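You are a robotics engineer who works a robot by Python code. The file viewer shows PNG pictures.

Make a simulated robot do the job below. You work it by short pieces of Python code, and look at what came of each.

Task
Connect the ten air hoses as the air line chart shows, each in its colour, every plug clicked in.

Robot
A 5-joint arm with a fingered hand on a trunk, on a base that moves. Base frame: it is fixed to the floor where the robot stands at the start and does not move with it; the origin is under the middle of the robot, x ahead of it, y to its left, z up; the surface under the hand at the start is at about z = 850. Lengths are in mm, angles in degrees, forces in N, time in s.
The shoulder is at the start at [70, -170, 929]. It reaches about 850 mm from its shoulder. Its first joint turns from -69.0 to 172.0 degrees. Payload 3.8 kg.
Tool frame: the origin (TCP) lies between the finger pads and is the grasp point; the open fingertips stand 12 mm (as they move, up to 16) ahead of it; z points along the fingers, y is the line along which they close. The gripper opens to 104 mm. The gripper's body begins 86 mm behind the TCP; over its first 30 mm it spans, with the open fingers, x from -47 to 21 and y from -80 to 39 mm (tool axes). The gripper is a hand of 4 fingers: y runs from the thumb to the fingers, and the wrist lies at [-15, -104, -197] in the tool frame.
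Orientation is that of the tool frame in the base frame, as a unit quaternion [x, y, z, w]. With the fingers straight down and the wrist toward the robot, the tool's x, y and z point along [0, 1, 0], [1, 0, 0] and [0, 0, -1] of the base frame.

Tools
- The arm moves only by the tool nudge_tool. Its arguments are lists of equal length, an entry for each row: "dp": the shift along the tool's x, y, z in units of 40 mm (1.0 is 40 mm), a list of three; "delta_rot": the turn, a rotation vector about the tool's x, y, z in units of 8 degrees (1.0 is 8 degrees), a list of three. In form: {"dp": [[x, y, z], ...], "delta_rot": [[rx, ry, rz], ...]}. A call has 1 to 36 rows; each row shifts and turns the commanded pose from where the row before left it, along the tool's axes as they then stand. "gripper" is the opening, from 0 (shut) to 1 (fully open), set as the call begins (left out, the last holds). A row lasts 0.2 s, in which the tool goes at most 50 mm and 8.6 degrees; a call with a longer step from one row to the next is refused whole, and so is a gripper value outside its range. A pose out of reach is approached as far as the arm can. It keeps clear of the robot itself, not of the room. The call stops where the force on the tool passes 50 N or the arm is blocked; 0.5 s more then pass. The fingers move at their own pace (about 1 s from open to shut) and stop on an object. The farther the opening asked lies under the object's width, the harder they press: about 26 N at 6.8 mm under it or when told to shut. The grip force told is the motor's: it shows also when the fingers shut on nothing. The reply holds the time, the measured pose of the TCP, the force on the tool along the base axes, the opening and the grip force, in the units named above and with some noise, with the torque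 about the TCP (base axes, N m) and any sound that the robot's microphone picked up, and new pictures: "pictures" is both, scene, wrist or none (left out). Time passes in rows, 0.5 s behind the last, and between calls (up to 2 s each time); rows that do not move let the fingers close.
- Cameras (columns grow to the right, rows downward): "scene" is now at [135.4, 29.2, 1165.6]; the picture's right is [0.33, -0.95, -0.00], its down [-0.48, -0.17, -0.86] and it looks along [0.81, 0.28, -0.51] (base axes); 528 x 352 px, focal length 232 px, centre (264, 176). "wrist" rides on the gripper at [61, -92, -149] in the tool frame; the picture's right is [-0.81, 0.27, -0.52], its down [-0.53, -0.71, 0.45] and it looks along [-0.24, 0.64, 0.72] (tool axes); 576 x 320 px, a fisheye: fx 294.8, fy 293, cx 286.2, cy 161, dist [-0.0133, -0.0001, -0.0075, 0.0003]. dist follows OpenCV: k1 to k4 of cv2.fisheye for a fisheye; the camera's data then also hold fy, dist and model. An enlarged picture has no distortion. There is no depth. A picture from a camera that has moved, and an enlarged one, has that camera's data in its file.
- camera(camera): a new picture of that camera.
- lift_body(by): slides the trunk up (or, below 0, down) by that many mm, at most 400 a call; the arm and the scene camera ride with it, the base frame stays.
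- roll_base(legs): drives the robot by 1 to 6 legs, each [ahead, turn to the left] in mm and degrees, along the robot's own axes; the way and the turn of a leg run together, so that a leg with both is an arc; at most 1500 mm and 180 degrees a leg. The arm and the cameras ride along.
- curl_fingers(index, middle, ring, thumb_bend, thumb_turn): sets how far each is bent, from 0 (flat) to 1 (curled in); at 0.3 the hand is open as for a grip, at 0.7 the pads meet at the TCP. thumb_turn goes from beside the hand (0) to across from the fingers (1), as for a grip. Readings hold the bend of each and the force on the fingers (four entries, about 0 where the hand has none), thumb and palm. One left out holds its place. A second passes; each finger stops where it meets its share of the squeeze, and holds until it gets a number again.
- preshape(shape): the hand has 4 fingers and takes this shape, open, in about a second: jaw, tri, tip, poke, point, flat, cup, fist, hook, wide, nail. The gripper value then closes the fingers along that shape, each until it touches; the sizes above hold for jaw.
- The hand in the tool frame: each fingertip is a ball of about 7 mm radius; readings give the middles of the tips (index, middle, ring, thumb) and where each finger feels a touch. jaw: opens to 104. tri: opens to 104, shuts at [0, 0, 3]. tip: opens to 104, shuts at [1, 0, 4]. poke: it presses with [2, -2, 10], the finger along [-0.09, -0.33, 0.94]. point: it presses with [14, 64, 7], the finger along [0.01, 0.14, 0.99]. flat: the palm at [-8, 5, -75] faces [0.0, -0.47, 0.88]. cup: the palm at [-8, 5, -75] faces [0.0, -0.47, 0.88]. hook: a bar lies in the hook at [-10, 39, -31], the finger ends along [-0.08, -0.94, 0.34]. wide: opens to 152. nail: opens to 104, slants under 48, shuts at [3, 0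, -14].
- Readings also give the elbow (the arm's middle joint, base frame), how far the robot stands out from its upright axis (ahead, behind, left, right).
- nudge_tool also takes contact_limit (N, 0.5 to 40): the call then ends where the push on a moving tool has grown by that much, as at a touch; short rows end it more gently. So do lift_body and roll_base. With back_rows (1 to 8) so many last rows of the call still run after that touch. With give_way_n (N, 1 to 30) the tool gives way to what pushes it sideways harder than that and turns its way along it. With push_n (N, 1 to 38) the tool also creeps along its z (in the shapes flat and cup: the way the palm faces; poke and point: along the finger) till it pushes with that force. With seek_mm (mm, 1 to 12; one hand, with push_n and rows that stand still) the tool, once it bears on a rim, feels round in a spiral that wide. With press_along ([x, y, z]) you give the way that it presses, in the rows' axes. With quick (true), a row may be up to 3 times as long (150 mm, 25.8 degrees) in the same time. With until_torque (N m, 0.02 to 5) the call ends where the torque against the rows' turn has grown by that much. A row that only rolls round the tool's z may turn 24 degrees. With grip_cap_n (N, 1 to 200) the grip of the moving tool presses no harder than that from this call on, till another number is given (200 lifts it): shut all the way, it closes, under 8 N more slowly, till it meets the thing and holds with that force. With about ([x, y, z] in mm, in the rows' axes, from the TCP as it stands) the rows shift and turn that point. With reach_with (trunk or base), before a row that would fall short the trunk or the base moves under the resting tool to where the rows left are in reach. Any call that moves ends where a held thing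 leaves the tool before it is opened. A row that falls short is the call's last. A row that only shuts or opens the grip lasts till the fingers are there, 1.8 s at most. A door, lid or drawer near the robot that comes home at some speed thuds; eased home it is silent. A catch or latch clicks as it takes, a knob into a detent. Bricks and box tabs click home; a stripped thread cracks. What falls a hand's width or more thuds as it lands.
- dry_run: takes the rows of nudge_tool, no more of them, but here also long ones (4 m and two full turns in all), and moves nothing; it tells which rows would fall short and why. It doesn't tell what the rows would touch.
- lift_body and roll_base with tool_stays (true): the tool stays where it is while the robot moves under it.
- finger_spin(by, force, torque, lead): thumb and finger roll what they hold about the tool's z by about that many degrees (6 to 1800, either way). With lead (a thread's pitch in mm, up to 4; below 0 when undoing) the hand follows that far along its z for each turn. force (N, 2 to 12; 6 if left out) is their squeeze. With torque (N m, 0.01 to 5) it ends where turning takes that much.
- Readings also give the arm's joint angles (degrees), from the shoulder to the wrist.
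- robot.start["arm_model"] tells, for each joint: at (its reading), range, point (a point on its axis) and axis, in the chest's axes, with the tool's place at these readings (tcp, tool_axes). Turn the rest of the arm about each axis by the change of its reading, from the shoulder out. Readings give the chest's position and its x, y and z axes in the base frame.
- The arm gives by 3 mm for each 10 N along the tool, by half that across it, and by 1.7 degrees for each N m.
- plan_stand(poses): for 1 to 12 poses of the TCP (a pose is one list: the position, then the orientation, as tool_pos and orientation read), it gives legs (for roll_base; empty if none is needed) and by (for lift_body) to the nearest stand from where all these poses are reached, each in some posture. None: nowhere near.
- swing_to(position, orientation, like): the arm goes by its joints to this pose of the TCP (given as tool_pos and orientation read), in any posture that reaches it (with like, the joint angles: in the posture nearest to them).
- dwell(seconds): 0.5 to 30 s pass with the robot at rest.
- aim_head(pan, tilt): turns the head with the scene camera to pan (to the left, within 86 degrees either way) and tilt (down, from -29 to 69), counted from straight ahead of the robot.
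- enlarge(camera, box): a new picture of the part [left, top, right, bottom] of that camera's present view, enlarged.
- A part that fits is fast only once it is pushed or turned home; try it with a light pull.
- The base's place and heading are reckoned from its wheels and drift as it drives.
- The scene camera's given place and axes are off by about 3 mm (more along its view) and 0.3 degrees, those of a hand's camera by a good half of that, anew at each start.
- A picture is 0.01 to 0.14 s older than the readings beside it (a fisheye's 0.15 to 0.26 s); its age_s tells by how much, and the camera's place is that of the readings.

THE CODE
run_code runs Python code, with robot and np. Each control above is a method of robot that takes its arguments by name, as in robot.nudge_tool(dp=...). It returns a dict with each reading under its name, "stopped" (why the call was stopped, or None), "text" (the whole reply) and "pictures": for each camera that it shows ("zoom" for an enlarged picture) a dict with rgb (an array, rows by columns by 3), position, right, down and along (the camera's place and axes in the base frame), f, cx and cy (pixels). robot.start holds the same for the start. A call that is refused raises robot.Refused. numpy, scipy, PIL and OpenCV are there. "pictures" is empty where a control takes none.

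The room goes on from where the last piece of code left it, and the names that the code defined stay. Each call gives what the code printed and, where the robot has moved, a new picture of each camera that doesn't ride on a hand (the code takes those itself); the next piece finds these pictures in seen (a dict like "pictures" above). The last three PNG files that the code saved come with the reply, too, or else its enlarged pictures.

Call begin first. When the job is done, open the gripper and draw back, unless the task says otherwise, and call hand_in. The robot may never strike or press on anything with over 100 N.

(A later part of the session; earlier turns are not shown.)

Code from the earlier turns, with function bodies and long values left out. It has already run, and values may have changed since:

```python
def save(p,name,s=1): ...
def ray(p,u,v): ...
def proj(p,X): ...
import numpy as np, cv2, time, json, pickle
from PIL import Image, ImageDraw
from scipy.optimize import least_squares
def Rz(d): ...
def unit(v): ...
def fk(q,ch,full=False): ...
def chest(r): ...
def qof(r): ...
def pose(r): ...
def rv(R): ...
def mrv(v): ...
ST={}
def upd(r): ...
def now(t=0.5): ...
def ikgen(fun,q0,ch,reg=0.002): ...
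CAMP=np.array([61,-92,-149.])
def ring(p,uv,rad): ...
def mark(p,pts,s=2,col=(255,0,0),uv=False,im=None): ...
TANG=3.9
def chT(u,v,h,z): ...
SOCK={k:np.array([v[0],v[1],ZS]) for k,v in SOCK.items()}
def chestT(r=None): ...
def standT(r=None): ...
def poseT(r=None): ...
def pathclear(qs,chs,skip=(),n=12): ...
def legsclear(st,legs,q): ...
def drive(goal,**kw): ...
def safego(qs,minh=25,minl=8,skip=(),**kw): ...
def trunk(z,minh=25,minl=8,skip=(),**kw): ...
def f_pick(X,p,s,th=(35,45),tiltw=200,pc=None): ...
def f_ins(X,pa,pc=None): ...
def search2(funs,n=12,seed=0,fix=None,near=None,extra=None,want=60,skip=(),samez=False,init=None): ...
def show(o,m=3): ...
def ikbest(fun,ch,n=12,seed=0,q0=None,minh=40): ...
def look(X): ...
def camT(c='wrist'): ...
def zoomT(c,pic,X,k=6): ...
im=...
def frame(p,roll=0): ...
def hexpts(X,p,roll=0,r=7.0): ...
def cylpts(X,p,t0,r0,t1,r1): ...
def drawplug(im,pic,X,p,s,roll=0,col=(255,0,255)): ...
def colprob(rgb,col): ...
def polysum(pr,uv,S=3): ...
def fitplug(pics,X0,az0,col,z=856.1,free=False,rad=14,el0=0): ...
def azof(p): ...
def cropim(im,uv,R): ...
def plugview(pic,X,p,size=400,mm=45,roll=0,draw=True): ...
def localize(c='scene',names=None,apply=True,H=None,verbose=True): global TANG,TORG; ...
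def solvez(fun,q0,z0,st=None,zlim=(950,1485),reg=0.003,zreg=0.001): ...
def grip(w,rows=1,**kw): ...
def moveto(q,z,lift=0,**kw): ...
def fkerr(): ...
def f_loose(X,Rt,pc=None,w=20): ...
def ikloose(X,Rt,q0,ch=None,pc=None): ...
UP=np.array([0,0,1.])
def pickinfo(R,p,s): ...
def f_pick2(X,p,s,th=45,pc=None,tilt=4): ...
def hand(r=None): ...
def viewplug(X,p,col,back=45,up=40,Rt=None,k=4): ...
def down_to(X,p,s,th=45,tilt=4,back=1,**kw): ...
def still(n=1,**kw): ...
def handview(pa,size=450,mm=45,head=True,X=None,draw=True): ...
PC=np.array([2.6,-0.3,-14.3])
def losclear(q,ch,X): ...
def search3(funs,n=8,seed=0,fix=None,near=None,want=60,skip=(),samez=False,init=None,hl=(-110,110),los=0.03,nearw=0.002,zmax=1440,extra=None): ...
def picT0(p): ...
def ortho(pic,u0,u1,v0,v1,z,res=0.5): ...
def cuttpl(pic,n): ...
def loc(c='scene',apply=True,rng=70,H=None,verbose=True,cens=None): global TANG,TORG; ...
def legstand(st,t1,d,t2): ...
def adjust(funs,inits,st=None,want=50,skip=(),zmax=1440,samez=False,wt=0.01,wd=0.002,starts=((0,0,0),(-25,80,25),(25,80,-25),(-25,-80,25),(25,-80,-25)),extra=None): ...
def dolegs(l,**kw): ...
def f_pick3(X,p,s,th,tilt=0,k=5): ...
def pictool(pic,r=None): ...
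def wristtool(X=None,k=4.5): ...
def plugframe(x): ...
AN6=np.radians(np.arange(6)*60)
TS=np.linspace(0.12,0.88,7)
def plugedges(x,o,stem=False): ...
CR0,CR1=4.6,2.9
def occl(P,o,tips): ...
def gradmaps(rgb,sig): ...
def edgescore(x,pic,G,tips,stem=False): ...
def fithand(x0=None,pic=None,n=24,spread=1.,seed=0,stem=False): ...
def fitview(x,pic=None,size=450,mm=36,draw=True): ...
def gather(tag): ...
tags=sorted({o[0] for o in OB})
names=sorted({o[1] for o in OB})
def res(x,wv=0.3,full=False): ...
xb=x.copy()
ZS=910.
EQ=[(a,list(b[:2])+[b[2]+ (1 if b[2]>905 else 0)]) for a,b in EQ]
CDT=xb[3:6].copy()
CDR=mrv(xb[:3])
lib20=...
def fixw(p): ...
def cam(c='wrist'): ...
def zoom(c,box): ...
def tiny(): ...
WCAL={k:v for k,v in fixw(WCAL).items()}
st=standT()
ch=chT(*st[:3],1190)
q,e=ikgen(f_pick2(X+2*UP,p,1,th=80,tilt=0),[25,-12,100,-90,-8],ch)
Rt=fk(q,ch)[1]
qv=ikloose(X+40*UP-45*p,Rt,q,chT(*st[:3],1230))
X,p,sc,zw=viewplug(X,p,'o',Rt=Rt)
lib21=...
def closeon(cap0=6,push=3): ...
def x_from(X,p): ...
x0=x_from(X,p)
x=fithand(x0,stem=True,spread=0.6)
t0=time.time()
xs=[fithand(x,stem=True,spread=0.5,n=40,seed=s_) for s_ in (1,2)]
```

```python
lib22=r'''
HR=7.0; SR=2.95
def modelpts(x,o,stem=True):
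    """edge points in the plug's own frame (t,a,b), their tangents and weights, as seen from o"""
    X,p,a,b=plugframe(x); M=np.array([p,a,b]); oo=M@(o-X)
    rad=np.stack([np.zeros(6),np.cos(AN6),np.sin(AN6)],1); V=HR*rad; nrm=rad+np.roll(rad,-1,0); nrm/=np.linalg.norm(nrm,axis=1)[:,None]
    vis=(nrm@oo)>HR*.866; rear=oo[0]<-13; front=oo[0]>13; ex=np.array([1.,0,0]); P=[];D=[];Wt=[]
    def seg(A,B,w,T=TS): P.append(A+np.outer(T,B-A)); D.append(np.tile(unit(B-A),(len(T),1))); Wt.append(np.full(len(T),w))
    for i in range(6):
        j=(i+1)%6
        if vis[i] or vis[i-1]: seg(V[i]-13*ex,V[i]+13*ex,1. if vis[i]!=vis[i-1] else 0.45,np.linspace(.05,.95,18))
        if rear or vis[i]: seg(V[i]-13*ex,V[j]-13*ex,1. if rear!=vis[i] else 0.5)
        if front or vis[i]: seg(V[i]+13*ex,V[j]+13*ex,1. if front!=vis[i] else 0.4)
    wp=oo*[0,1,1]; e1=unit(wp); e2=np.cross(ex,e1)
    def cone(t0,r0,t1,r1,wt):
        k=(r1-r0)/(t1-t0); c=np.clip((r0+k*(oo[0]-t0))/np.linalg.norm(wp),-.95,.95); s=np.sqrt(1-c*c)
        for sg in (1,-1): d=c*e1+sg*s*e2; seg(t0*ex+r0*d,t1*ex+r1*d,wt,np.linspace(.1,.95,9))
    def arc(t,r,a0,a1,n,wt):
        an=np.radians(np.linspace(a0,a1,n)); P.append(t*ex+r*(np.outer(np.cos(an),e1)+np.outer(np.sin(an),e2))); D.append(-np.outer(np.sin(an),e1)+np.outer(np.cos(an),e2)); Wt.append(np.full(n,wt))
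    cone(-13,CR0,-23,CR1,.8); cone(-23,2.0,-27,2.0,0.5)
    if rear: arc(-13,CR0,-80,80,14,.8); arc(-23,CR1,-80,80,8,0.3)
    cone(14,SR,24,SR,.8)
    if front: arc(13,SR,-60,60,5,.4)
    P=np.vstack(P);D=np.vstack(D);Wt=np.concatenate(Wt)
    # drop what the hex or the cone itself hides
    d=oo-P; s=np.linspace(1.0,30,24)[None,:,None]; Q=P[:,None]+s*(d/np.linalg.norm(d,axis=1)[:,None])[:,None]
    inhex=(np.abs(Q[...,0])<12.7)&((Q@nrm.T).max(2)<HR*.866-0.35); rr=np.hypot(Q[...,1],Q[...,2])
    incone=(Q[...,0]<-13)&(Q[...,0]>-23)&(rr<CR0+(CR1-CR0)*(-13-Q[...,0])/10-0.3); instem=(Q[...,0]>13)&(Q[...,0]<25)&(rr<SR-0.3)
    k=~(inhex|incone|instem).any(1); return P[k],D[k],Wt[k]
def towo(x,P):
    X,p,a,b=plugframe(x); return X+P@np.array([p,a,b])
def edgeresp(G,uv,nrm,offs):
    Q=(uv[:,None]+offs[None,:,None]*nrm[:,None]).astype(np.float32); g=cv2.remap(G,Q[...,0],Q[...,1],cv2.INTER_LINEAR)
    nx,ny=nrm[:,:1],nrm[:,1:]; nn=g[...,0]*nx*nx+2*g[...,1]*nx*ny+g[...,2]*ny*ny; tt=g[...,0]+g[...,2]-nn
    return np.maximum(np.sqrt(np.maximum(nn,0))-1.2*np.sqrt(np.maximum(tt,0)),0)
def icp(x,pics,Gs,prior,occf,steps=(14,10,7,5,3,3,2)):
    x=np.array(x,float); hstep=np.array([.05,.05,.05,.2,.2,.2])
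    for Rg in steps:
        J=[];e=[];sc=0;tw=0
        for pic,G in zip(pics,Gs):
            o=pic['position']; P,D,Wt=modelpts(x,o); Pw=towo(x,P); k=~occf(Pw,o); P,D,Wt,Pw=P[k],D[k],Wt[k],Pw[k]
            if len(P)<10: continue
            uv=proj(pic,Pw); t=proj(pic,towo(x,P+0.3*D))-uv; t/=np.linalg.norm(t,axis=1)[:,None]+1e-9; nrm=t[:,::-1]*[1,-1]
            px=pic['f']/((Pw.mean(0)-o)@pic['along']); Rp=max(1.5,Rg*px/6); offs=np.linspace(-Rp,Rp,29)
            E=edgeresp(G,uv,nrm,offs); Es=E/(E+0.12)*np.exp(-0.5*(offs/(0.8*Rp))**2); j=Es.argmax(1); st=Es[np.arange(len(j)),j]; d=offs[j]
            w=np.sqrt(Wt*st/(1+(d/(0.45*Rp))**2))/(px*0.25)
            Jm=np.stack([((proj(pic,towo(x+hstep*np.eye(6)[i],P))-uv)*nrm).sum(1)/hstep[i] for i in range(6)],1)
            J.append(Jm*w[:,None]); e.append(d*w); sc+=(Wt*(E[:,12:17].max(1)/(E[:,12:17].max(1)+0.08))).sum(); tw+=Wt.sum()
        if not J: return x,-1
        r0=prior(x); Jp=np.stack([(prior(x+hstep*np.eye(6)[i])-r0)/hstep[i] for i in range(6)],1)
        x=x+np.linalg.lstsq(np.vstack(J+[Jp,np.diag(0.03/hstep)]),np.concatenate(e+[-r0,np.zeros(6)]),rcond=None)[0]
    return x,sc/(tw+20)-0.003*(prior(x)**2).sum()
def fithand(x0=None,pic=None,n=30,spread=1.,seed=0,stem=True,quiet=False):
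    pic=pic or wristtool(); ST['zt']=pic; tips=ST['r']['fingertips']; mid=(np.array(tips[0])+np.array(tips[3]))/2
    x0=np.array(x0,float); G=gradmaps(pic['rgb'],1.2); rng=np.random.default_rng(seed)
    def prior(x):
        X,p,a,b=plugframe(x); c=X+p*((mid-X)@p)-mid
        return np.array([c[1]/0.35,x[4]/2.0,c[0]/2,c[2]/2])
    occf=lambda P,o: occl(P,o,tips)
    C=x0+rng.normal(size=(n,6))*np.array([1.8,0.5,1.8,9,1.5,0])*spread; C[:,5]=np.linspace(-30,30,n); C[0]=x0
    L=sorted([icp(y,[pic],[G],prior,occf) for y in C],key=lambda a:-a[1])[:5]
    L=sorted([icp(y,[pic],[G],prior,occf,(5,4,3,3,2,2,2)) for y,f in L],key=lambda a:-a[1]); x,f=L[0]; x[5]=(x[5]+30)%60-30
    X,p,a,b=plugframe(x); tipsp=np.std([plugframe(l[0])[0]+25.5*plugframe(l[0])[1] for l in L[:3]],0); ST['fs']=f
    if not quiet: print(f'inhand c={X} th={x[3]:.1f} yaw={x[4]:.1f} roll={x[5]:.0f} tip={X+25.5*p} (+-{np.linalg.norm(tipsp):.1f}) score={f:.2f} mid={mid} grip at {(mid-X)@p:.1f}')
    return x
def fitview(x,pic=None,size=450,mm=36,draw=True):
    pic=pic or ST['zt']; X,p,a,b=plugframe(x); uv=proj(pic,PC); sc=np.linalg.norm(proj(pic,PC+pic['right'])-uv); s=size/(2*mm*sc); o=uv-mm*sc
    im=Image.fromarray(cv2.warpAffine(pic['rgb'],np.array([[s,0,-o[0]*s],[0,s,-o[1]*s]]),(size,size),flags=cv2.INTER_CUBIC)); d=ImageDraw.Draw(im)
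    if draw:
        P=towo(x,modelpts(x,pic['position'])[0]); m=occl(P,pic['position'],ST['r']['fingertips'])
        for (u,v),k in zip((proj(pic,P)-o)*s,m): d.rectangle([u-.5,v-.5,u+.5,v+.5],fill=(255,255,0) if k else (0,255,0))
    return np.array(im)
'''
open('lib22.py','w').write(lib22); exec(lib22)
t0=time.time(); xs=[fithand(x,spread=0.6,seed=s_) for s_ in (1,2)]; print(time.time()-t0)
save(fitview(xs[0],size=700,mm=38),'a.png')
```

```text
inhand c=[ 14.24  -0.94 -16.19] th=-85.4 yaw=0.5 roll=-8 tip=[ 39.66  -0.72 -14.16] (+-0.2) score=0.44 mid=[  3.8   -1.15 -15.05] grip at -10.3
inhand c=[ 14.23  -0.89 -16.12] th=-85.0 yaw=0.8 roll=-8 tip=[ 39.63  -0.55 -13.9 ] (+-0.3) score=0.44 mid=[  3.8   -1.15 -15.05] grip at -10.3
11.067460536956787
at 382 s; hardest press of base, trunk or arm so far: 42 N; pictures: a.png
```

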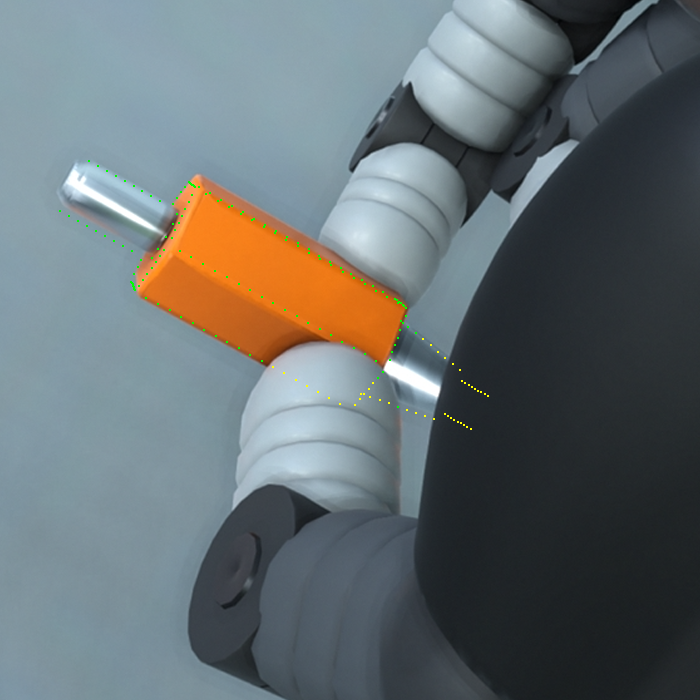

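```python
x=xs[0]; c_,pa,_,_=plugframe(x); tip=c_+25.5*pa
r=upd(robot.lift_body(by=50)); ch=chestT(); print(standT())
q,e=ikgen(f_ins(SOCK['MAIN']+[0,0,70],pa,pc=tip),[43,2,53,-14,-82],ch); print(q,e,pathclear([qof(ST['r']),q],ch))
r=safego(q,mm=15,deg=4); hand(); r=now()
W=camT(); loc('wrist',apply=False,H=W); save(W,'b.png',1.5)
x=fithand(x,spread=0.6); a=fitview(x,size=500,mm=40)
H=look(SOCK['MAIN']); z=zoomT('scene',H,SOCK['MAIN']+[0,0,60],5); save(np.hstack([a,cv2.resize(z['rgb'],(750,500))]),'a.png')
```

```text
[-771.09  532.51   -2.33 1300.2 ]
[ 40.52   2.25  53.11  -7.59 -85.95] 1.416988945393195e-05 (np.float64(244.6), np.float64(63.7), np.float64(148.0))
w 6.7 ff 26.1 [21.4, 0.1, 0.0, 0.0, 21.5, 0.0] tips [3.0, 9.9, -13.3] [3.4, -10.8, -15.9] touch [[2.6, 7.9, -14.8], None, None, [3.1, -7.1, -15.3]] F [0.3, -0.1, -0.1] 
loc n=3/3 score=0.88 rot=0.26 shift=[-2.4   2.12] res=1.3 IN OUT A2
inhand c=[ 13.67  -0.47 -15.56] th=-86.1 yaw=-1.0 roll=-9 tip=[ 39.1   -0.9  -13.83] (+-0.0) score=0.48 mid=[  3.2   -0.45 -14.6 ] grip at -10.4
at 390 s; hardest press of base, trunk or arm so far: 42 N; pictures: scene, b.png, a.png
```

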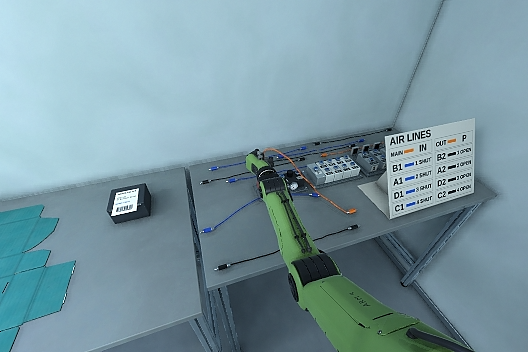

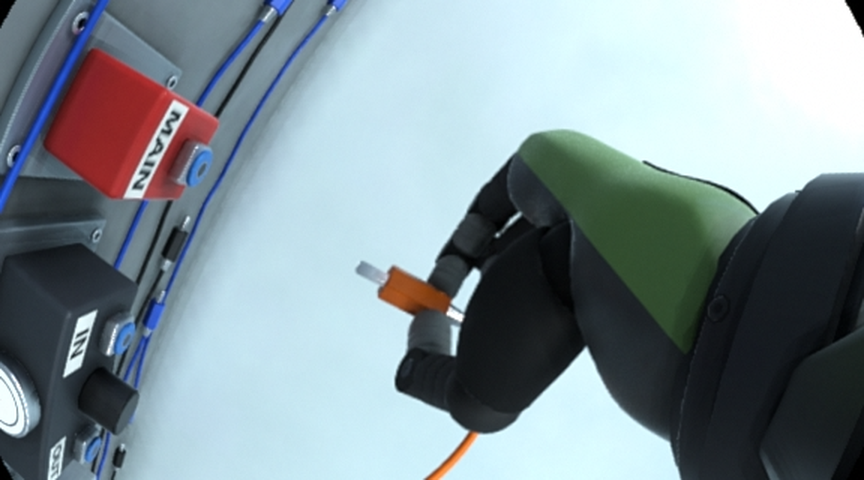

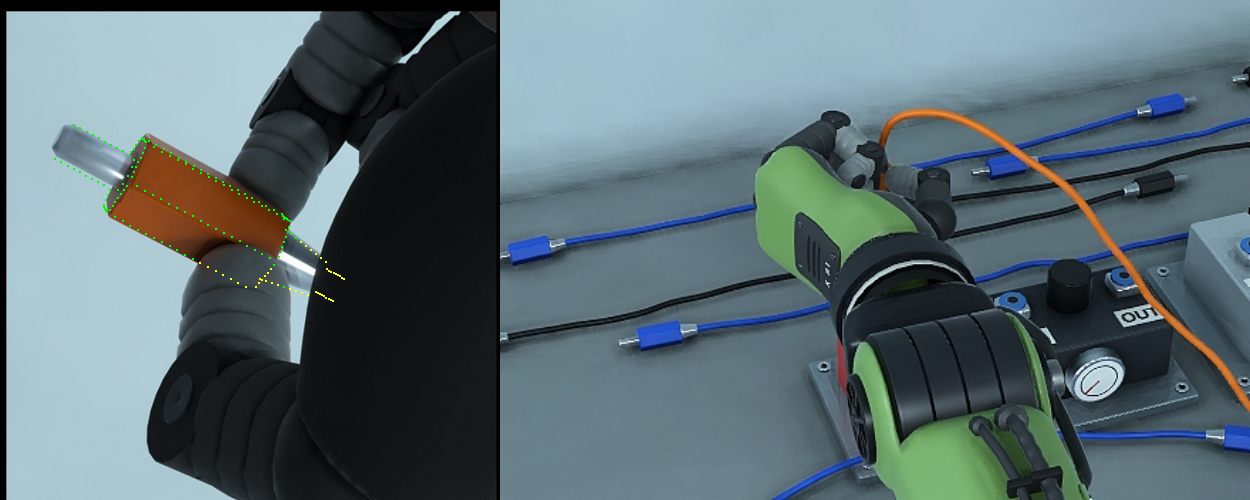

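```python
lib23=r'''
def ringobs(W,names,k=5):
    out=[]
    for n in names:
        s=SOCK[n]; u,v=proj(W,s); d=s-W['position']
        if not(8<u<568 and 8<v<312) or d@W['along']<20 or -d[2]/np.linalg.norm(d)<0.25: continue
        z=zoomT('wrist',W,s,k); uv=proj(z,s); sc=np.linalg.norm(proj(z,s+unit(np.cross(d,UP)))-uv)
        b=ring(z,uv,8*sc)
        if b and b[3]<10*sc: out.append((n,ray(z,b[0],b[1])[1]))
    return out
def camfix(names,W=None,zw=0.3):
    """true camera place minus the reading, from socket rings"""
    W=W or camT(); ob=ringobs(W,names); o=W['position']
    if not ob: print('no rings'); return None
    def f(d): return np.concatenate([np.cross(SOCK[n]-o-d,r_)/0.25 for n,r_ in ob]+[d*[0.1,0.1,zw/0.3]])
    s=least_squares(f,np.zeros(3),loss='soft_l1'); print('camfix',[n for n,_ in ob],s.x,'res',np.abs(s.fun[:-3]).max()*0.25); return s.x
def tipof(x): 
    c,p,_,_=plugframe(x); return c+25.5*p,p
def moveby(d,**kw):
    """shift the plug's tip by d (table axes), plug kept upright"""
    ch=chestT(); q0=qof(ST['r']); P,R=fk(q0,ch); tip,pa=ST['tip']
    q,e=ikgen(f_ins(P+R@tip+d,pa,pc=tip),q0,ch); assert e<0.5,e
    return q
'''
open('lib23.py','w').write(lib23); exec(lib23)
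ST['tip']=tipof(x); tip,pa=ST['tip']
d=camfix(['MAIN','IN','OUT']); P,R=poseT(); T=P+R@tip+d; print('tip-socket',T-SOCK['MAIN'],R@pa)
q=moveby(SOCK['MAIN']+[0,0,50]-T); r=safego(q,mm=10); r=now(); print(r['stopped'],q-qof(r))
d=camfix(['MAIN','IN','OUT']); P,R=poseT(); T=P+R@tip+d; print('tip-socket',T-SOCK['MAIN'],R@pa)
r=upd(robot.lift_body(by=-44,contact_limit=3)); hand(); P,R=poseT(); print('tip-socket',P+R@tip+d-SOCK['MAIN'],R@pa)
W=camT(); z=zoomT('wrist',W,SOCK['MAIN']+[0,0,10],4); im=mark(z,[SOCK['MAIN']-d,P+R@tip],1.5); im.save('a.png')
```

```text
camfix ['MAIN', 'IN'] [-0.97  0.63 -0.89] res 0.02847204478342036
tip-socket [-0.13 -0.57 69.75] [-0.02 -0.01 -1.  ]
None [-0.09  0.04  0.02  0.01  0.3 ]
no rings
Traceback (most recent call last):
  File "code64", line 30, in <module>
    d=camfix(['MAIN','IN','OUT']); P,R=poseT(); T=P+R@tip+d; print('tip-socket',T-SOCK['MAIN'],R@pa)
                                                  ~~~~~~~^~
TypeError: unsupported operand type(s) for +: 'float' and 'NoneType'
at 391 s; hardest press of base, trunk or arm so far: 42 N; pictures: scene, 495_zoom.png, 496_zoom.png
```

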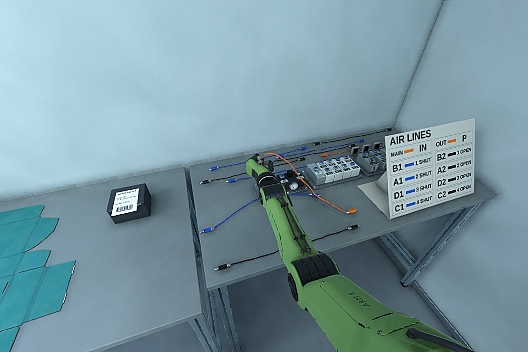

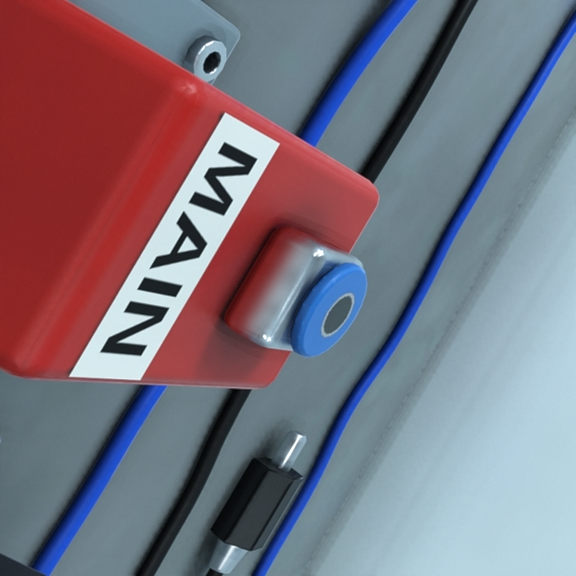

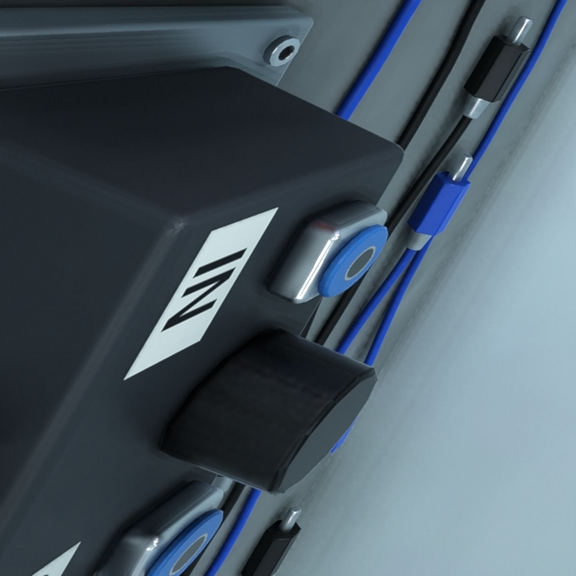

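```python
d=np.array([-0.97,0.63,-0.89]); P,R=poseT(); T=P+R@tip+d; print('tip-socket',T-SOCK['MAIN'],R@pa)
r=upd(robot.lift_body(by=-44,contact_limit=3)); hand(); r=now(); P,R=poseT(); print('tip-socket',P+R@tip+d-SOCK['MAIN'],R@pa)
W=camT(); z=zoomT('wrist',W,SOCK['MAIN']+[0,0,10],6); im=mark(z,[SOCK['MAIN']-d,P+R@tip,SOCK['MAIN']-d+[0,0,10],SOCK['MAIN']-d+[0,0,20]],1.5); im.save('a.png')
```

```text
tip-socket [-0.16  0.39 49.06] [ 0.   -0.01 -1.  ]
w 7.2 ff 25.6 [21.4, 0.1, 0.0, 0.1, 21.2, 0.0] tips [4.3, 9.5, -14.2] [2.3, -12.3, -15.5] touch [[1.8, 6.5, -15.6], None, None, [3.1, -7.3, -14.5]] F [-0.5, 0.5, -0.1] 
tip-socket [-0.86  0.44  6.36] [ 0.   -0.01 -1.  ]
at 395 s; hardest press of base, trunk or arm so far: 42 N; pictures: scene, a.png
```

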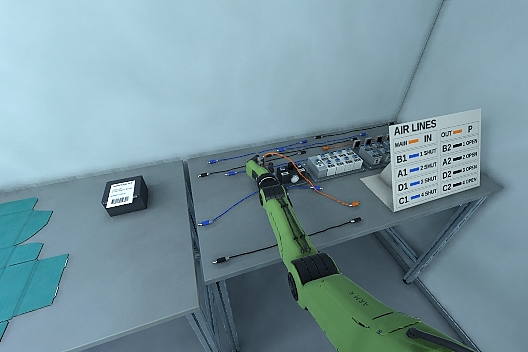

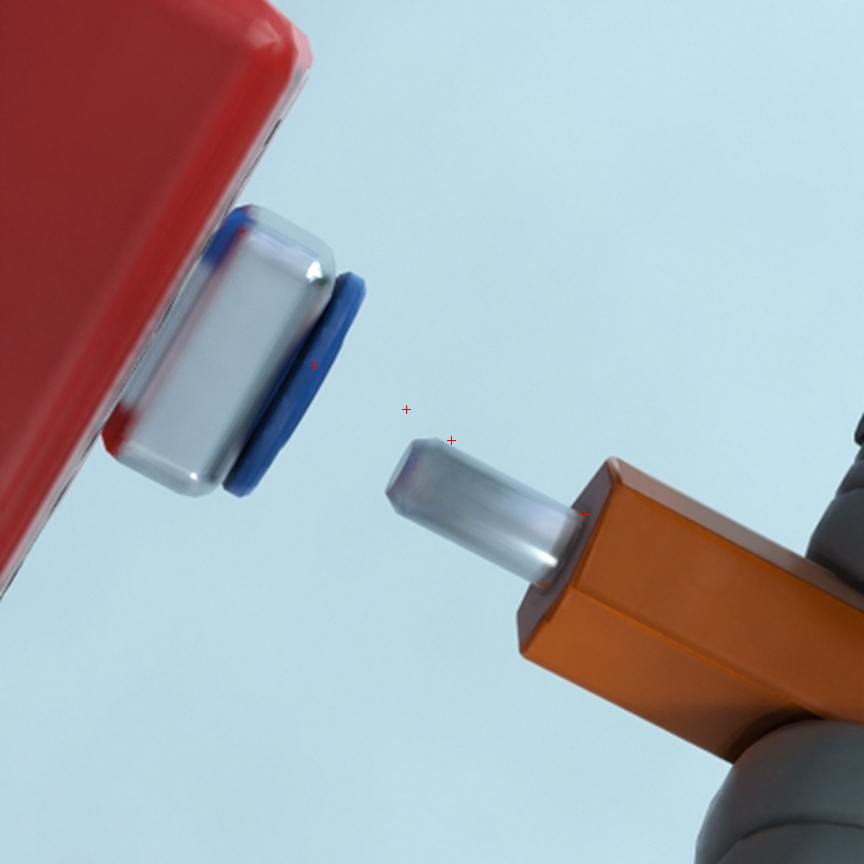

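```python
def rel():
    r=ST['r']; w=robot.camera(camera='wrist')['pictures']['wrist']; P,R=pose(r)
    Rc=np.array([w['right'],w['down'],w['along']]).T
    P2,R2=fk(qof(r),chest(r))
    return R.T@(w['position']-P),rv(R.T@Rc),R2.T@(w['position']-P2),rv(R2.T@Rc)
print(rel()); print(ST['r']['orientation']); print(rv(np.array([WCAL['right'],WCAL['down'],WCAL['along']]).T))
zt_=wristtool(k=6); im=mark(zt_,[tip],1); x1=fithand(x,spread=0.4)
save(np.hstack([np.array(im),fitview(x1,size=576)]),'a.png')
```

```text
(array([  60.24,  -94.04, -148.79]), array([-33.28,  48.56, 142.44]), array([  60.22,  -93.96, -149.05]), array([-33.36,  48.3 , 142.46]))
[0.237, 0.69, -0.214, 0.65]
[-33.59  48.34 142.51]
inhand c=[ 13.85  -1.37 -16.4 ] th=-85.5 yaw=-0.9 roll=-8 tip=[ 39.27  -1.77 -14.41] (+-0.1) score=0.46 mid=[  3.3   -1.4  -14.85] grip at -10.4
at 395 s; hardest press of base, trunk or arm so far: 42 N; pictures: a.png
```

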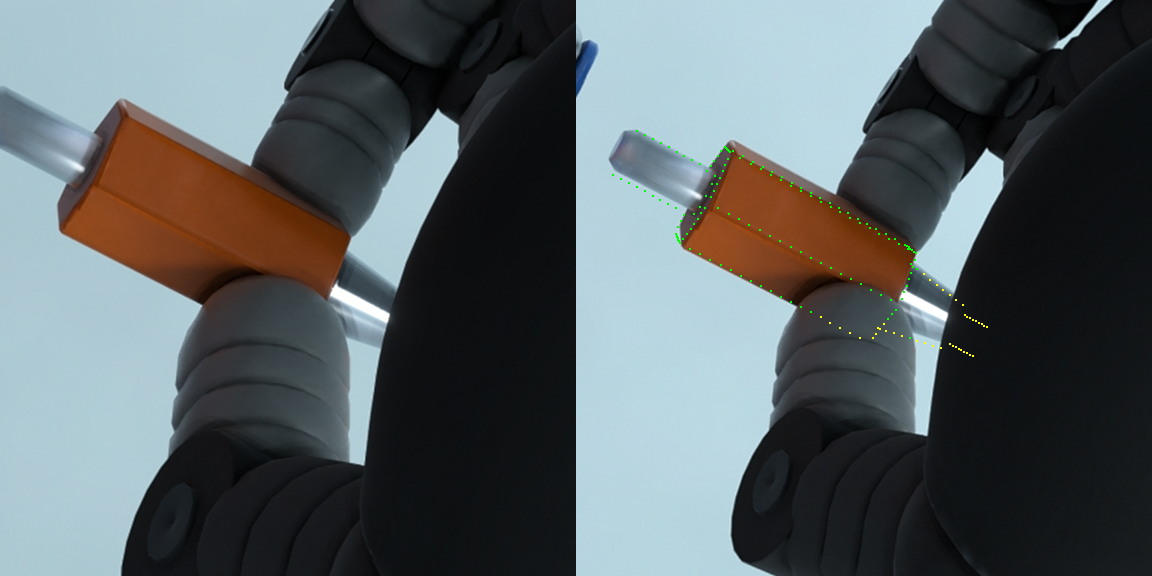

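```python
SR=2.65
RELS=[rel()]
WN=dict(position=np.array([61,-92.3,-149.4]),right=None); Rc=mrv([-33.45,48.4,142.48]); WN.update(right=Rc[:,0],down=Rc[:,1],along=Rc[:,2]); WCAL=fixw(WN); print(WCAL)
lib24=r'''
def toolcam(W=None):
    """tool pose worked out from the camera's place"""
    W=W or camT(); R=np.array([W['right'],W['down'],W['along']]).T@np.array([WCAL['right'],WCAL['down'],WCAL['along']])
    return W['position']-R@WCAL['position'],R
'''
open('lib24.py','w').write(lib24); exec(lib24)
x1=fithand(x,spread=0.5,n=40); tip,pa=ST['tip']=tipof(x1)
W=camT(); P,R=toolcam(W); print(P+R@tip+d-SOCK['MAIN'],R@pa)
z=zoomT('wrist',W,SOCK['MAIN']+[0,0,10],6); im=mark(z,[SOCK['MAIN']-d,P+R@tip],1)
save(np.hstack([np.array(im),fitview(x1,size=576)]),'a.png')
```

```text
{'position': array([  61.18,  -93.56, -148.94]), 'right': array([-0.81,  0.27, -0.52]), 'down': array([-0.53, -0.71,  0.46]), 'along': array([-0.25,  0.65,  0.72])}
inhand c=[ 12.9   -1.52 -13.78] th=-86.0 yaw=-0.8 roll=-9 tip=[ 38.33  -1.86 -12.  ] (+-0.4) score=0.54 mid=[  3.3   -1.4  -14.85] grip at -9.6
[-0.65 -3.03  7.28] [ 0. -0. -1.]
at 395 s; hardest press of base, trunk or arm so far: 42 N; pictures: a.png
```

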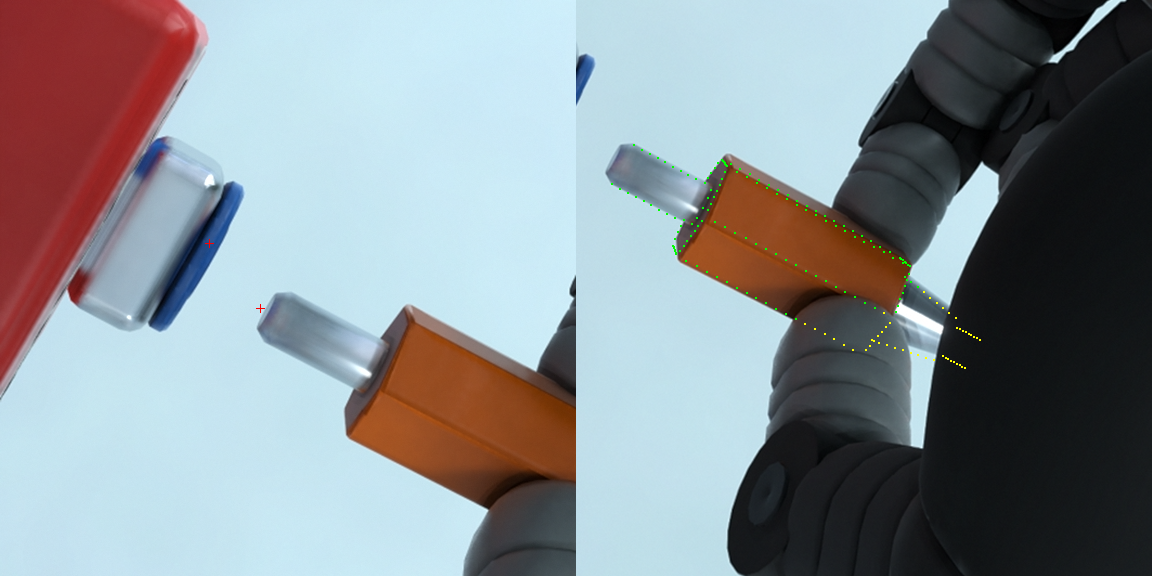

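```python
def sockview(n,size=400,k=6):
    W=camT(); z=zoomT('wrist',W,SOCK[n]+[0,0,8],k); return cv2.resize(z['rgb'],(size,size),interpolation=cv2.INTER_AREA)
def down(mm,lim=3,step=2,**kw):
    P,R=poseT(); n=max(1,int(round(abs(mm)/step))); dv=(R.T@[0,0,-mm/n]/40).tolist()
    return upd(robot.nudge_tool(dp=[dv]*n,delta_rot=[[0,0,0]]*n,contact_limit=lim,**kw))
q=moveby([0.3,1.8,0]); r=safego(q,mm=5,minl=2); r=now(); a=sockview('MAIN'); z0=poseT()[0][2]
r=down(14,lim=3); hand(); r=now(); hand(); print('went',z0-poseT()[0][2],standT()); b=sockview('MAIN')
save(np.hstack([a,b]),'a.png')
```

```text
w 7.4 ff 25.6 [21.7, 0.1, 0.1, 0.0, 21.3, 0.0] tips [4.3, 9.5, -14.2] [2.2, -12.4, -16.4] touch [[3.4, 6.1, -14.8], None, None, [3.0, -6.5, -14.4]] F [0.8, 0.8, 0.9] stopped in row 7: the force on the tool changed by as much as was asked; the commanded pose now lies on the row's line, as far along as the tool got
w 7.4 ff 25.8 [21.8, 0.0, 0.1, 0.0, 21.3, 0.0] tips [4.3, 9.5, -14.2] [3.0, -11.4, -15.8] touch [[2.9, 6.2, -14.8], None, None, [3.2, -7.0, -15.3]] F [-0.01, -0.02, 0.97] 
went 8.899999999999977 [-770.78  532.69   -2.33 1260.8 ]
at 399 s; hardest press of base, trunk or arm so far: 42 N; pictures: scene, a.png
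```

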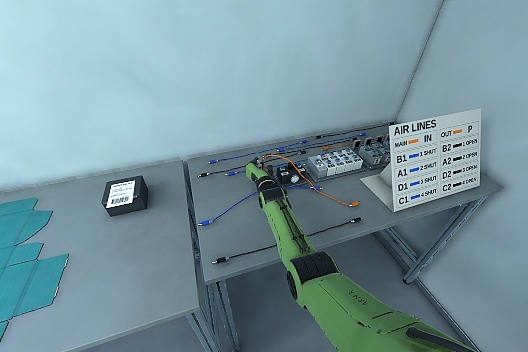

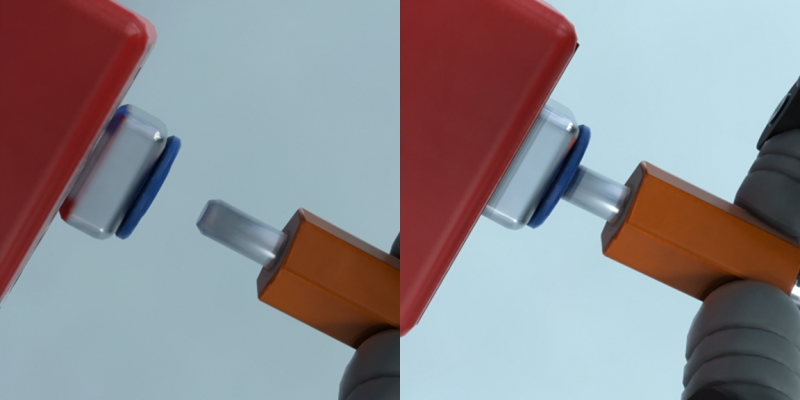

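```python
def FT(r=None):
    r=r or ST['r']; return Rz(-TANG)@np.array(r.get('mean force',r['force']))
def step(d,hold=2,**kw):
    P,R=poseT(); dv=(R.T@np.array(d,float)/40).tolist()
    return upd(robot.nudge_tool(dp=[dv]+[[0,0,0]]*hold,delta_rot=[[0,0,0]]*(hold+1),**kw))
z1=poseT()[0][2]; ims=[]
for i in range(6):
    r=step([0,0,-1],3); snd=[l for l in r['text'].split('\n') if 'sound' in l or 'click' in l or 'heard' in l]
    print(i,round(z1-poseT()[0][2],1),FT(),r['ft_torque'],r['finger_force'],snd,r['stopped'])
    if i%2: ims.append(sockview('MAIN'))
    if FT()[2]>12: break
save(np.hstack(ims),'a.png')
```

```text
0 0.0 [0.04 0.02 0.94] [-0.02, 0.01, -0.02] 26.2 [] None
1 0.3 [-0.03 -0.19  3.07] [0.01, 0.01, 0.02] 25.5 [] None
2 0.4 [-0.28  0.28  3.21] [0.02, 0.07, 0.02] 25.7 [] None
3 2.7 [-0.05  0.43  4.42] [0.01, 0.06, -0.02] 26.1 [] None
4 2.7 [0.02 0.29 4.11] [0.04, 0.04, -0.01] 25.9 [] None
5 3.5 [-0.48  0.08  4.9 ] [-0.02, 0.04, -0.01] 26.5 [] None
at 404 s; hardest press of base, trunk or arm so far: 42 N; pictures: scene, a.png
```

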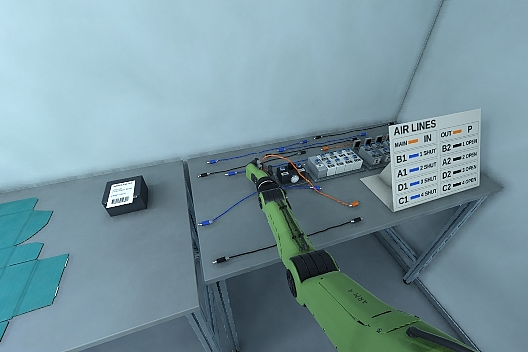

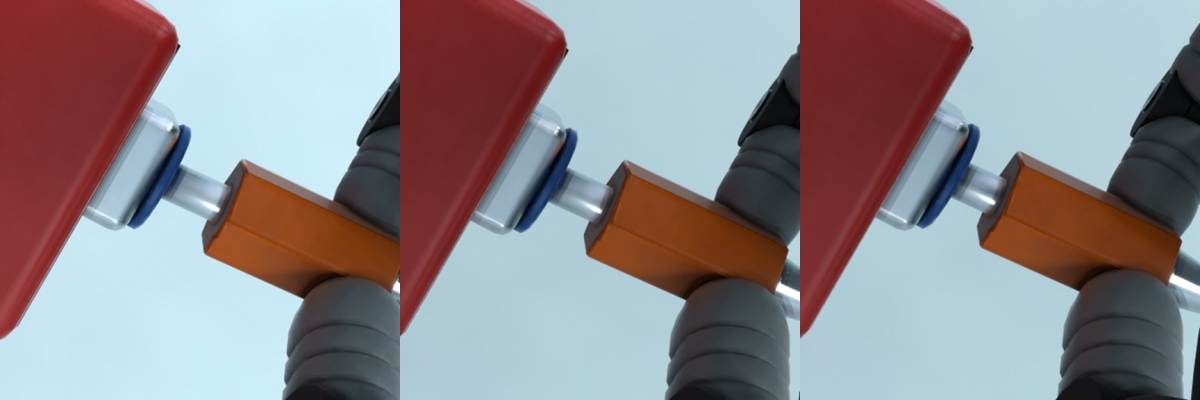

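```python
ims=[]
for i in range(10):
    r=step([0,0,-1.5],3); snd=[l for l in r['text'].split('\n') if 'sound' in l or 'click' in l or 'heard' in l]
    print(i,round(z1-poseT()[0][2],1),FT(),r['ft_torque'],r['finger_force'],r['fingertips'][0],r['fingertips'][3],snd,r['stopped'])
    if i%3==1: ims.append(sockview('MAIN'))
    if FT()[2]>14 or snd: break
ims.append(sockview('MAIN')); save(np.hstack(ims),'a.png'); print(r['text'])
```

```text
0 3.9 [-0.5   0.08  6.03] [0.06, 0.08, -0.01] 26.6 [4.3, 9.5, -14.2] [2.3, -11.8, -16.2] [] None
1 4.7 [-0.14  0.17  7.12] [0.06, 0.12, -0.02] 25.7 [4.3, 9.5, -14.2] [2.3, -11.8, -16.2] [] None
2 4.9 [-0.8   0.01  7.35] [0.05, 0.12, 0.0] 25.6 [4.3, 9.5, -14.2] [2.3, -11.8, -16.2] [] None
3 5.9 [-0.68 -0.13 10.04] [0.06, 0.16, 0.02] 25.4 [4.3, 9.5, -14.2] [2.3, -11.8, -16.2] [] None
4 6.4 [-0.67  0.13 11.1 ] [0.11, 0.19, -0.01] 25.6 [4.3, 9.5, -14.2] [2.3, -11.8, -16.2] [] None
5 4.8 [-1.64 -0.78 12.99] [0.1, 0.17, 0.06] 26.2 [4.3, 9.5, -14.2] [2.3, -11.8, -16.2] [] None
6 5.2 [-2.06 -1.29 14.47] [0.09, 0.2, -0.01] 26.2 [3.7, 11.0, -14.9] [2.3, -11.8, -16.2] [] None
time_s: 410.7
tool_pos: [504.7, 569.3, 939.8]
orientation: [0.237, 0.688, -0.21, 0.653]
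force: [-0.6, -0.6, 14.3]
mean force: [-1.97, -1.43, 14.47]
ft_torque: [0.09, 0.2, -0.01]
width: 7.7
finger_force: 26.2
shape: nail
bend: [0.75, 1.0, 1.0, 0.5, 1.0]
finger forces: [20.6, 0.1, 0.0, 0.0, 23.3, 0.0]
fingertips: [[3.7, 11.0, -14.9], [-8.3, -2.5, -59.1], [-24.5, -4.4, -65.4], [2.3, -11.8, -16.2]]
touch: [[3.5, 6.0, -14.0], -, -, [2.1, -7.4, -14.8]]
joint angles: [43.0, 1.9, 0.0, 38.4, 0.0, 6.4, -85.5]
elbow: [12.4, 602.9, 1032.0]
joints allow a turn about the tool's z of: [0.0, -10.0]
trunk travel left (down, up): [-713.0, 227.0]
robot x, y, heading: [-316.8, 774.6, 1.5]
stands out: [829.0, 272.0, 309.0, 309.0]
chest position: [-319.9, 776.4, 1260.2]
chest axes: [[0.9996, 0.0266, 0.0028], [-0.0266, 0.9996, -0.0003], [-0.0028, 0.0002, 1.0]]
head pan, tilt: [-16.8, 40.2]
hardest press of base, trunk or arm so far: 42 N
stops so far: 1
at 411 s; hardest press of base, trunk or arm so far: 42 N; pictures: scene, a.png
```

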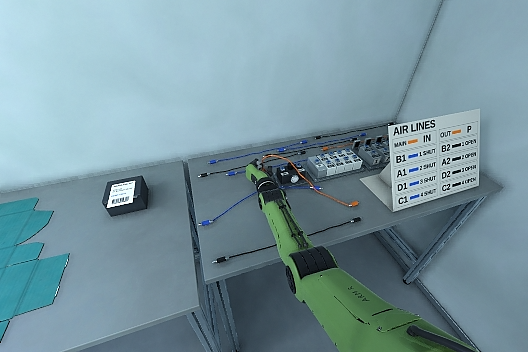

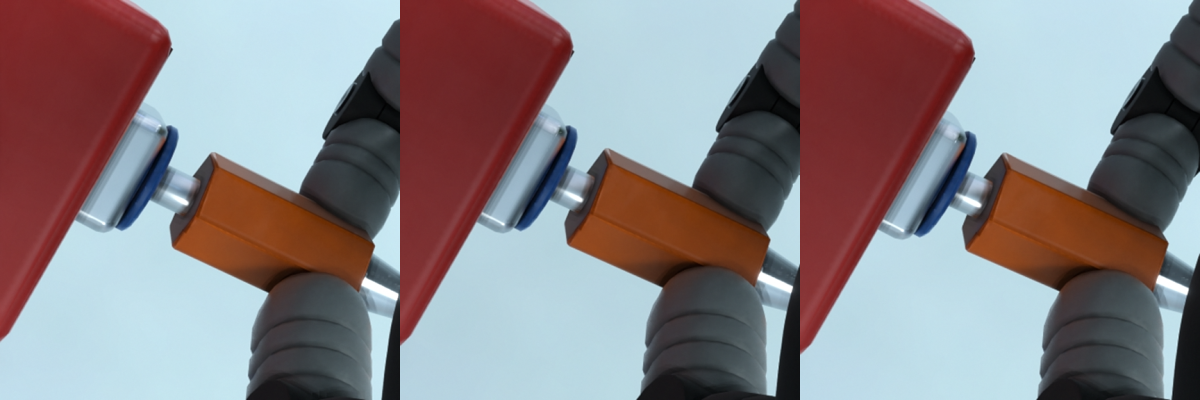

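```python
ims=[]
def sounds(r): return [l for l in r['text'].split('\n') if 'sound' in l or 'click' in l or 'hear' in l or 'microph' in l]
for i in range(10):
    r=step([0,0,-2],2); snd=sounds(r)
    print(i,round(z1-poseT()[0][2],1),FT(),r['ft_torque'],r['finger_force'],r['fingertips'][0],r['fingertips'][3],snd,r['stopped'])
    if i%3==1: ims.append(sockview('MAIN'))
    if FT()[2]>28 or snd: break
ims.append(sockview('MAIN')); save(np.hstack(ims),'a.png')
```

```text
0 6.9 [-1.1  -0.6  15.26] [0.14, 0.15, 0.04] 25.9 [3.9, 9.5, -13.9] [2.3, -11.8, -16.2] [] None
1 7.9 [-1.25 -0.85 17.28] [0.15, 0.22, 0.06] 26.1 [3.9, 9.5, -13.9] [1.4, -12.4, -15.9] [] None
2 9.7 [-2.29 -0.68 16.79] [0.17, 0.17, 0.04] 25.9 [3.9, 9.5, -13.9] [-0.6, -11.3, -16.1] [] None
3 10.9 [-1.96 -1.42 18.32] [0.22, 0.21, 0.02] 26.3 [3.9, 9.5, -13.9] [-2.3, -11.0, -16.8] [] None
4 12.1 [-1.95 -2.14 19.18] [0.23, 0.2, 0.02] 26.1 [3.9, 9.5, -13.9] [-2.3, -11.0, -16.8] [] None
5 12.2 [-2.31 -2.31 21.2 ] [0.22, 0.24, 0.08] 26.0 [3.9, 9.5, -13.9] [-2.5, -11.0, -17.5] [] None
6 13.2 [-2.45 -2.61 21.98] [0.25, 0.25, 0.06] 26.4 [3.9, 9.5, -13.9] [-3.2, -11.5, -17.1] [] None
7 15.4 [-3.26 -2.53 22.97] [0.26, 0.25, 0.06] 26.4 [4.7, 9.2, -14.2] [-3.2, -11.5, -17.1] [] None
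8 15.6 [-3.46 -3.36 23.14] [0.25, 0.21, 0.04] 25.8 [4.7, 9.2, -14.2] [-3.2, -11.5, -17.1] [] None
9 18.3 [-4.39 -3.54 23.5 ] [0.31, 0.26, 0.1] 25.7 [4.7, 9.2, -14.2] [-3.2, -11.5, -17.1] [] None
at 418 s; hardest press of base, trunk or arm so far: 42 N; pictures: scene, a.png
```

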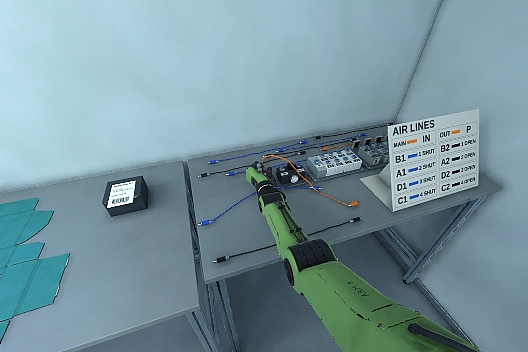

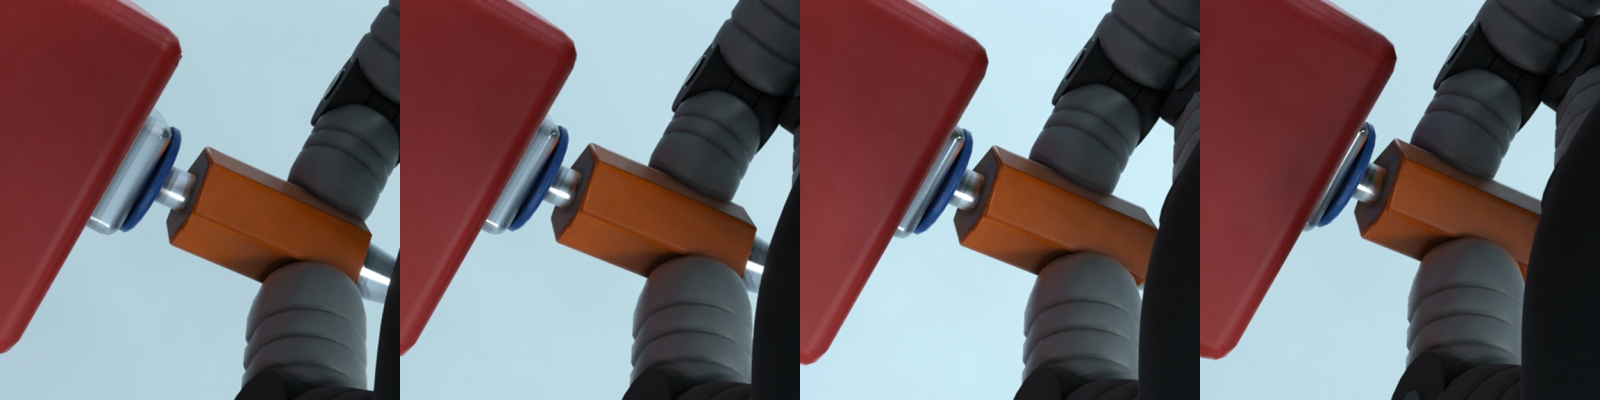

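```python
ims=[]
for i in range(4):
    F=FT(); r=step([0.3*F[0],0.3*F[1],0],3); snd=sounds(r)
    print(i,round(z1-poseT()[0][2],1),FT(),r['ft_torque'],r['finger_force'],r['fingertips'][0],r['fingertips'][3],snd,r['stopped'])
    if snd: break
ims.append(sockview('MAIN',600)); save(np.hstack(ims),'a.png'); P,R=toolcam(); print(R@pa,(P+R@CAMP))
```

```text
0 18.7 [-1.91 -2.11 22.53] [0.26, 0.2, 0.05] 26.0 [4.4, 9.6, -14.4] [-3.2, -11.5, -17.1] [] None
1 19.2 [-0.22 -0.27 21.93] [0.27, 0.21, -0.01] 26.0 [3.3, 10.1, -13.3] [-3.2, -11.5, -17.1] [] None
2 19.3 [ 0.15  0.03 21.75] [0.29, 0.25, 0.0] 25.9 [3.3, 10.1, -13.3] [-3.2, -11.5, -17.1] [] None
3 19.4 [-0.13  0.17 21.99] [0.26, 0.16, 0.02] 26.1 [3.3, 10.1, -13.3] [-3.2, -11.5, -17.1] [] None
[ 0.02  0.   -1.  ] [-139.88  300.56  869.59]
at 421 s; hardest press of base, trunk or arm so far: 42 N; pictures: scene, a.png
```

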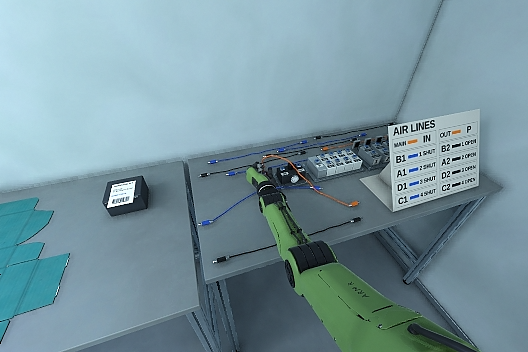

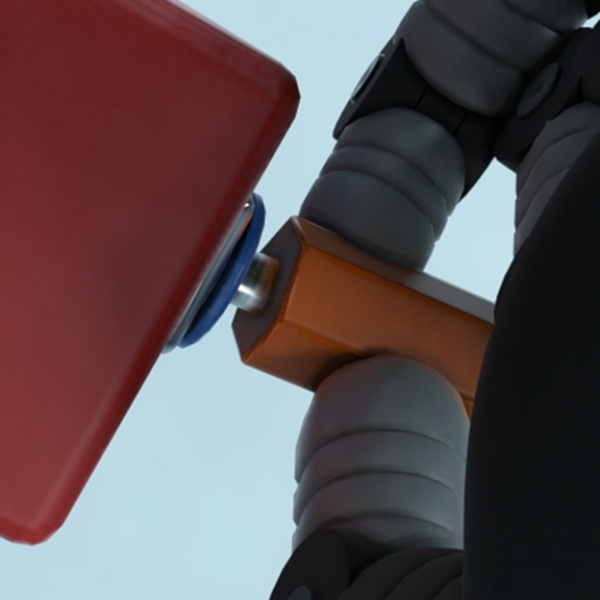

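```python
ims=[]
for i in range(12):
    r=step([0,0,2],2); snd=sounds(r)
    print(i,round(z1-poseT()[0][2],1),FT(),r['ft_torque'],snd,r['stopped'])
    if i%3==2: ims.append(sockview('MAIN'))
    if FT()[2]<1: break
ims.append(sockview('MAIN')); save(np.hstack(ims),'a.png')
```

```text
0 19.3 [ 0.82  0.02 19.79] [0.26, 0.16, -0.02] [] None
1 19.0 [ 0.9   0.38 17.85] [0.22, 0.14, -0.02] [] None
2 20.3 [ 1.46  0.75 15.95] [0.2, 0.13, 0.01] [] None
3 20.1 [ 1.33  0.67 14.11] [0.19, 0.11, -0.01] [] None
4 19.9 [ 0.04  1.07 12.35] [0.2, 0.13, 0.01] [] None
5 18.9 [ 0.12 -0.05  9.98] [0.11, 0.09, 0.0] [] None
6 18.6 [ 1.34 -0.35  7.82] [0.14, 0.08, -0.02] [] None
7 17.9 [1.71 0.41 5.52] [0.07, -0.01, -0.04] [] None
8 17.7 [1.93 0.43 3.42] [0.07, -0.04, -0.01] [] None
9 17.5 [3.08 1.43 2.32] [0.06, -0.04, -0.05] [] None
10 17.8 [ 3.25  1.02 -0.25] [0.05, -0.04, -0.04] [] None
at 429 s; hardest press of base, trunk or arm so far: 42 N; pictures: scene, a.png
```

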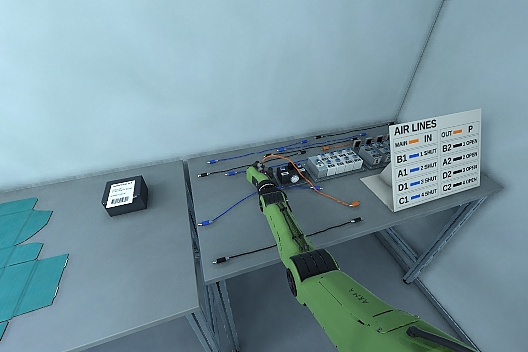

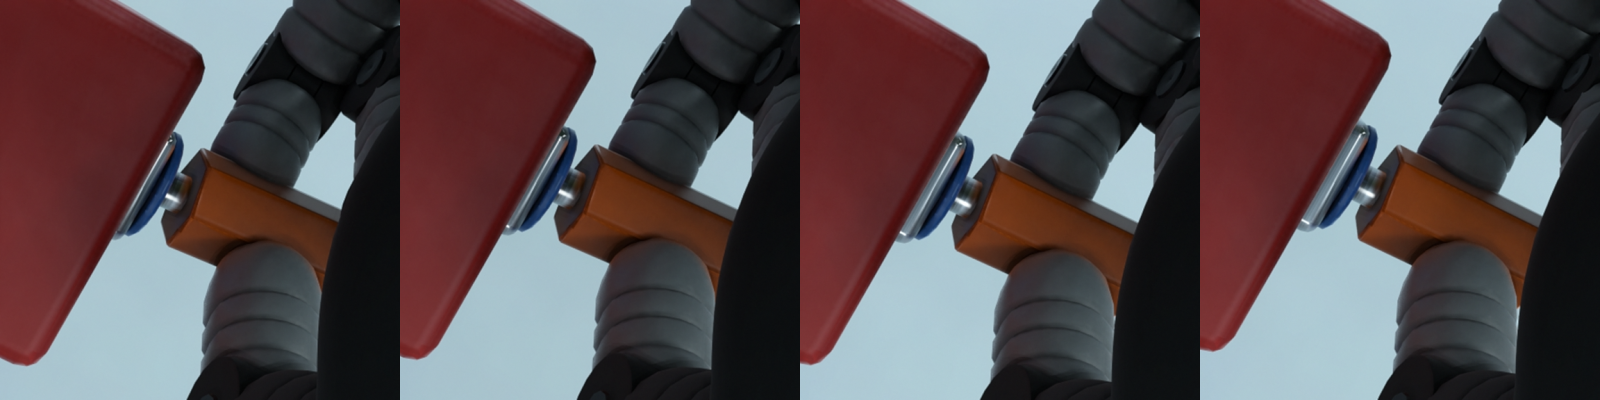

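```python
F=FT(); r=step([0.35*F[0],0.35*F[1],0],3); print(FT())
r=grip(26,4); hand(); print(sounds(r))
r=step([0,0,20],2); r=now(1); hand()
W=camT(); z=zoomT('wrist',W,SOCK['MAIN']+[0,0,12],6); save(z,'a.png',1.5); zst=z
```

```text
[ 1.89  1.24 -1.18]
w 26.6 ff 0.1 [0.0, 0.0, 0.0, 0.0, 0.0, 0.0] tips [2.3, 20.2, -13.8] [2.1, -20.5, -15.0] touch None F [0.49, 0.3, -0.62] 
[]
w 26.6 ff 0.1 [0.0, 0.1, 0.1, 0.0, 0.0, 0.1] tips [2.3, 20.2, -13.8] [2.1, -20.5, -15.0] touch None F [-0.33, 0.08, 0.11]
at 434 s; hardest press of base, trunk or arm so far: 42 N; pictures: scene, a.png
```

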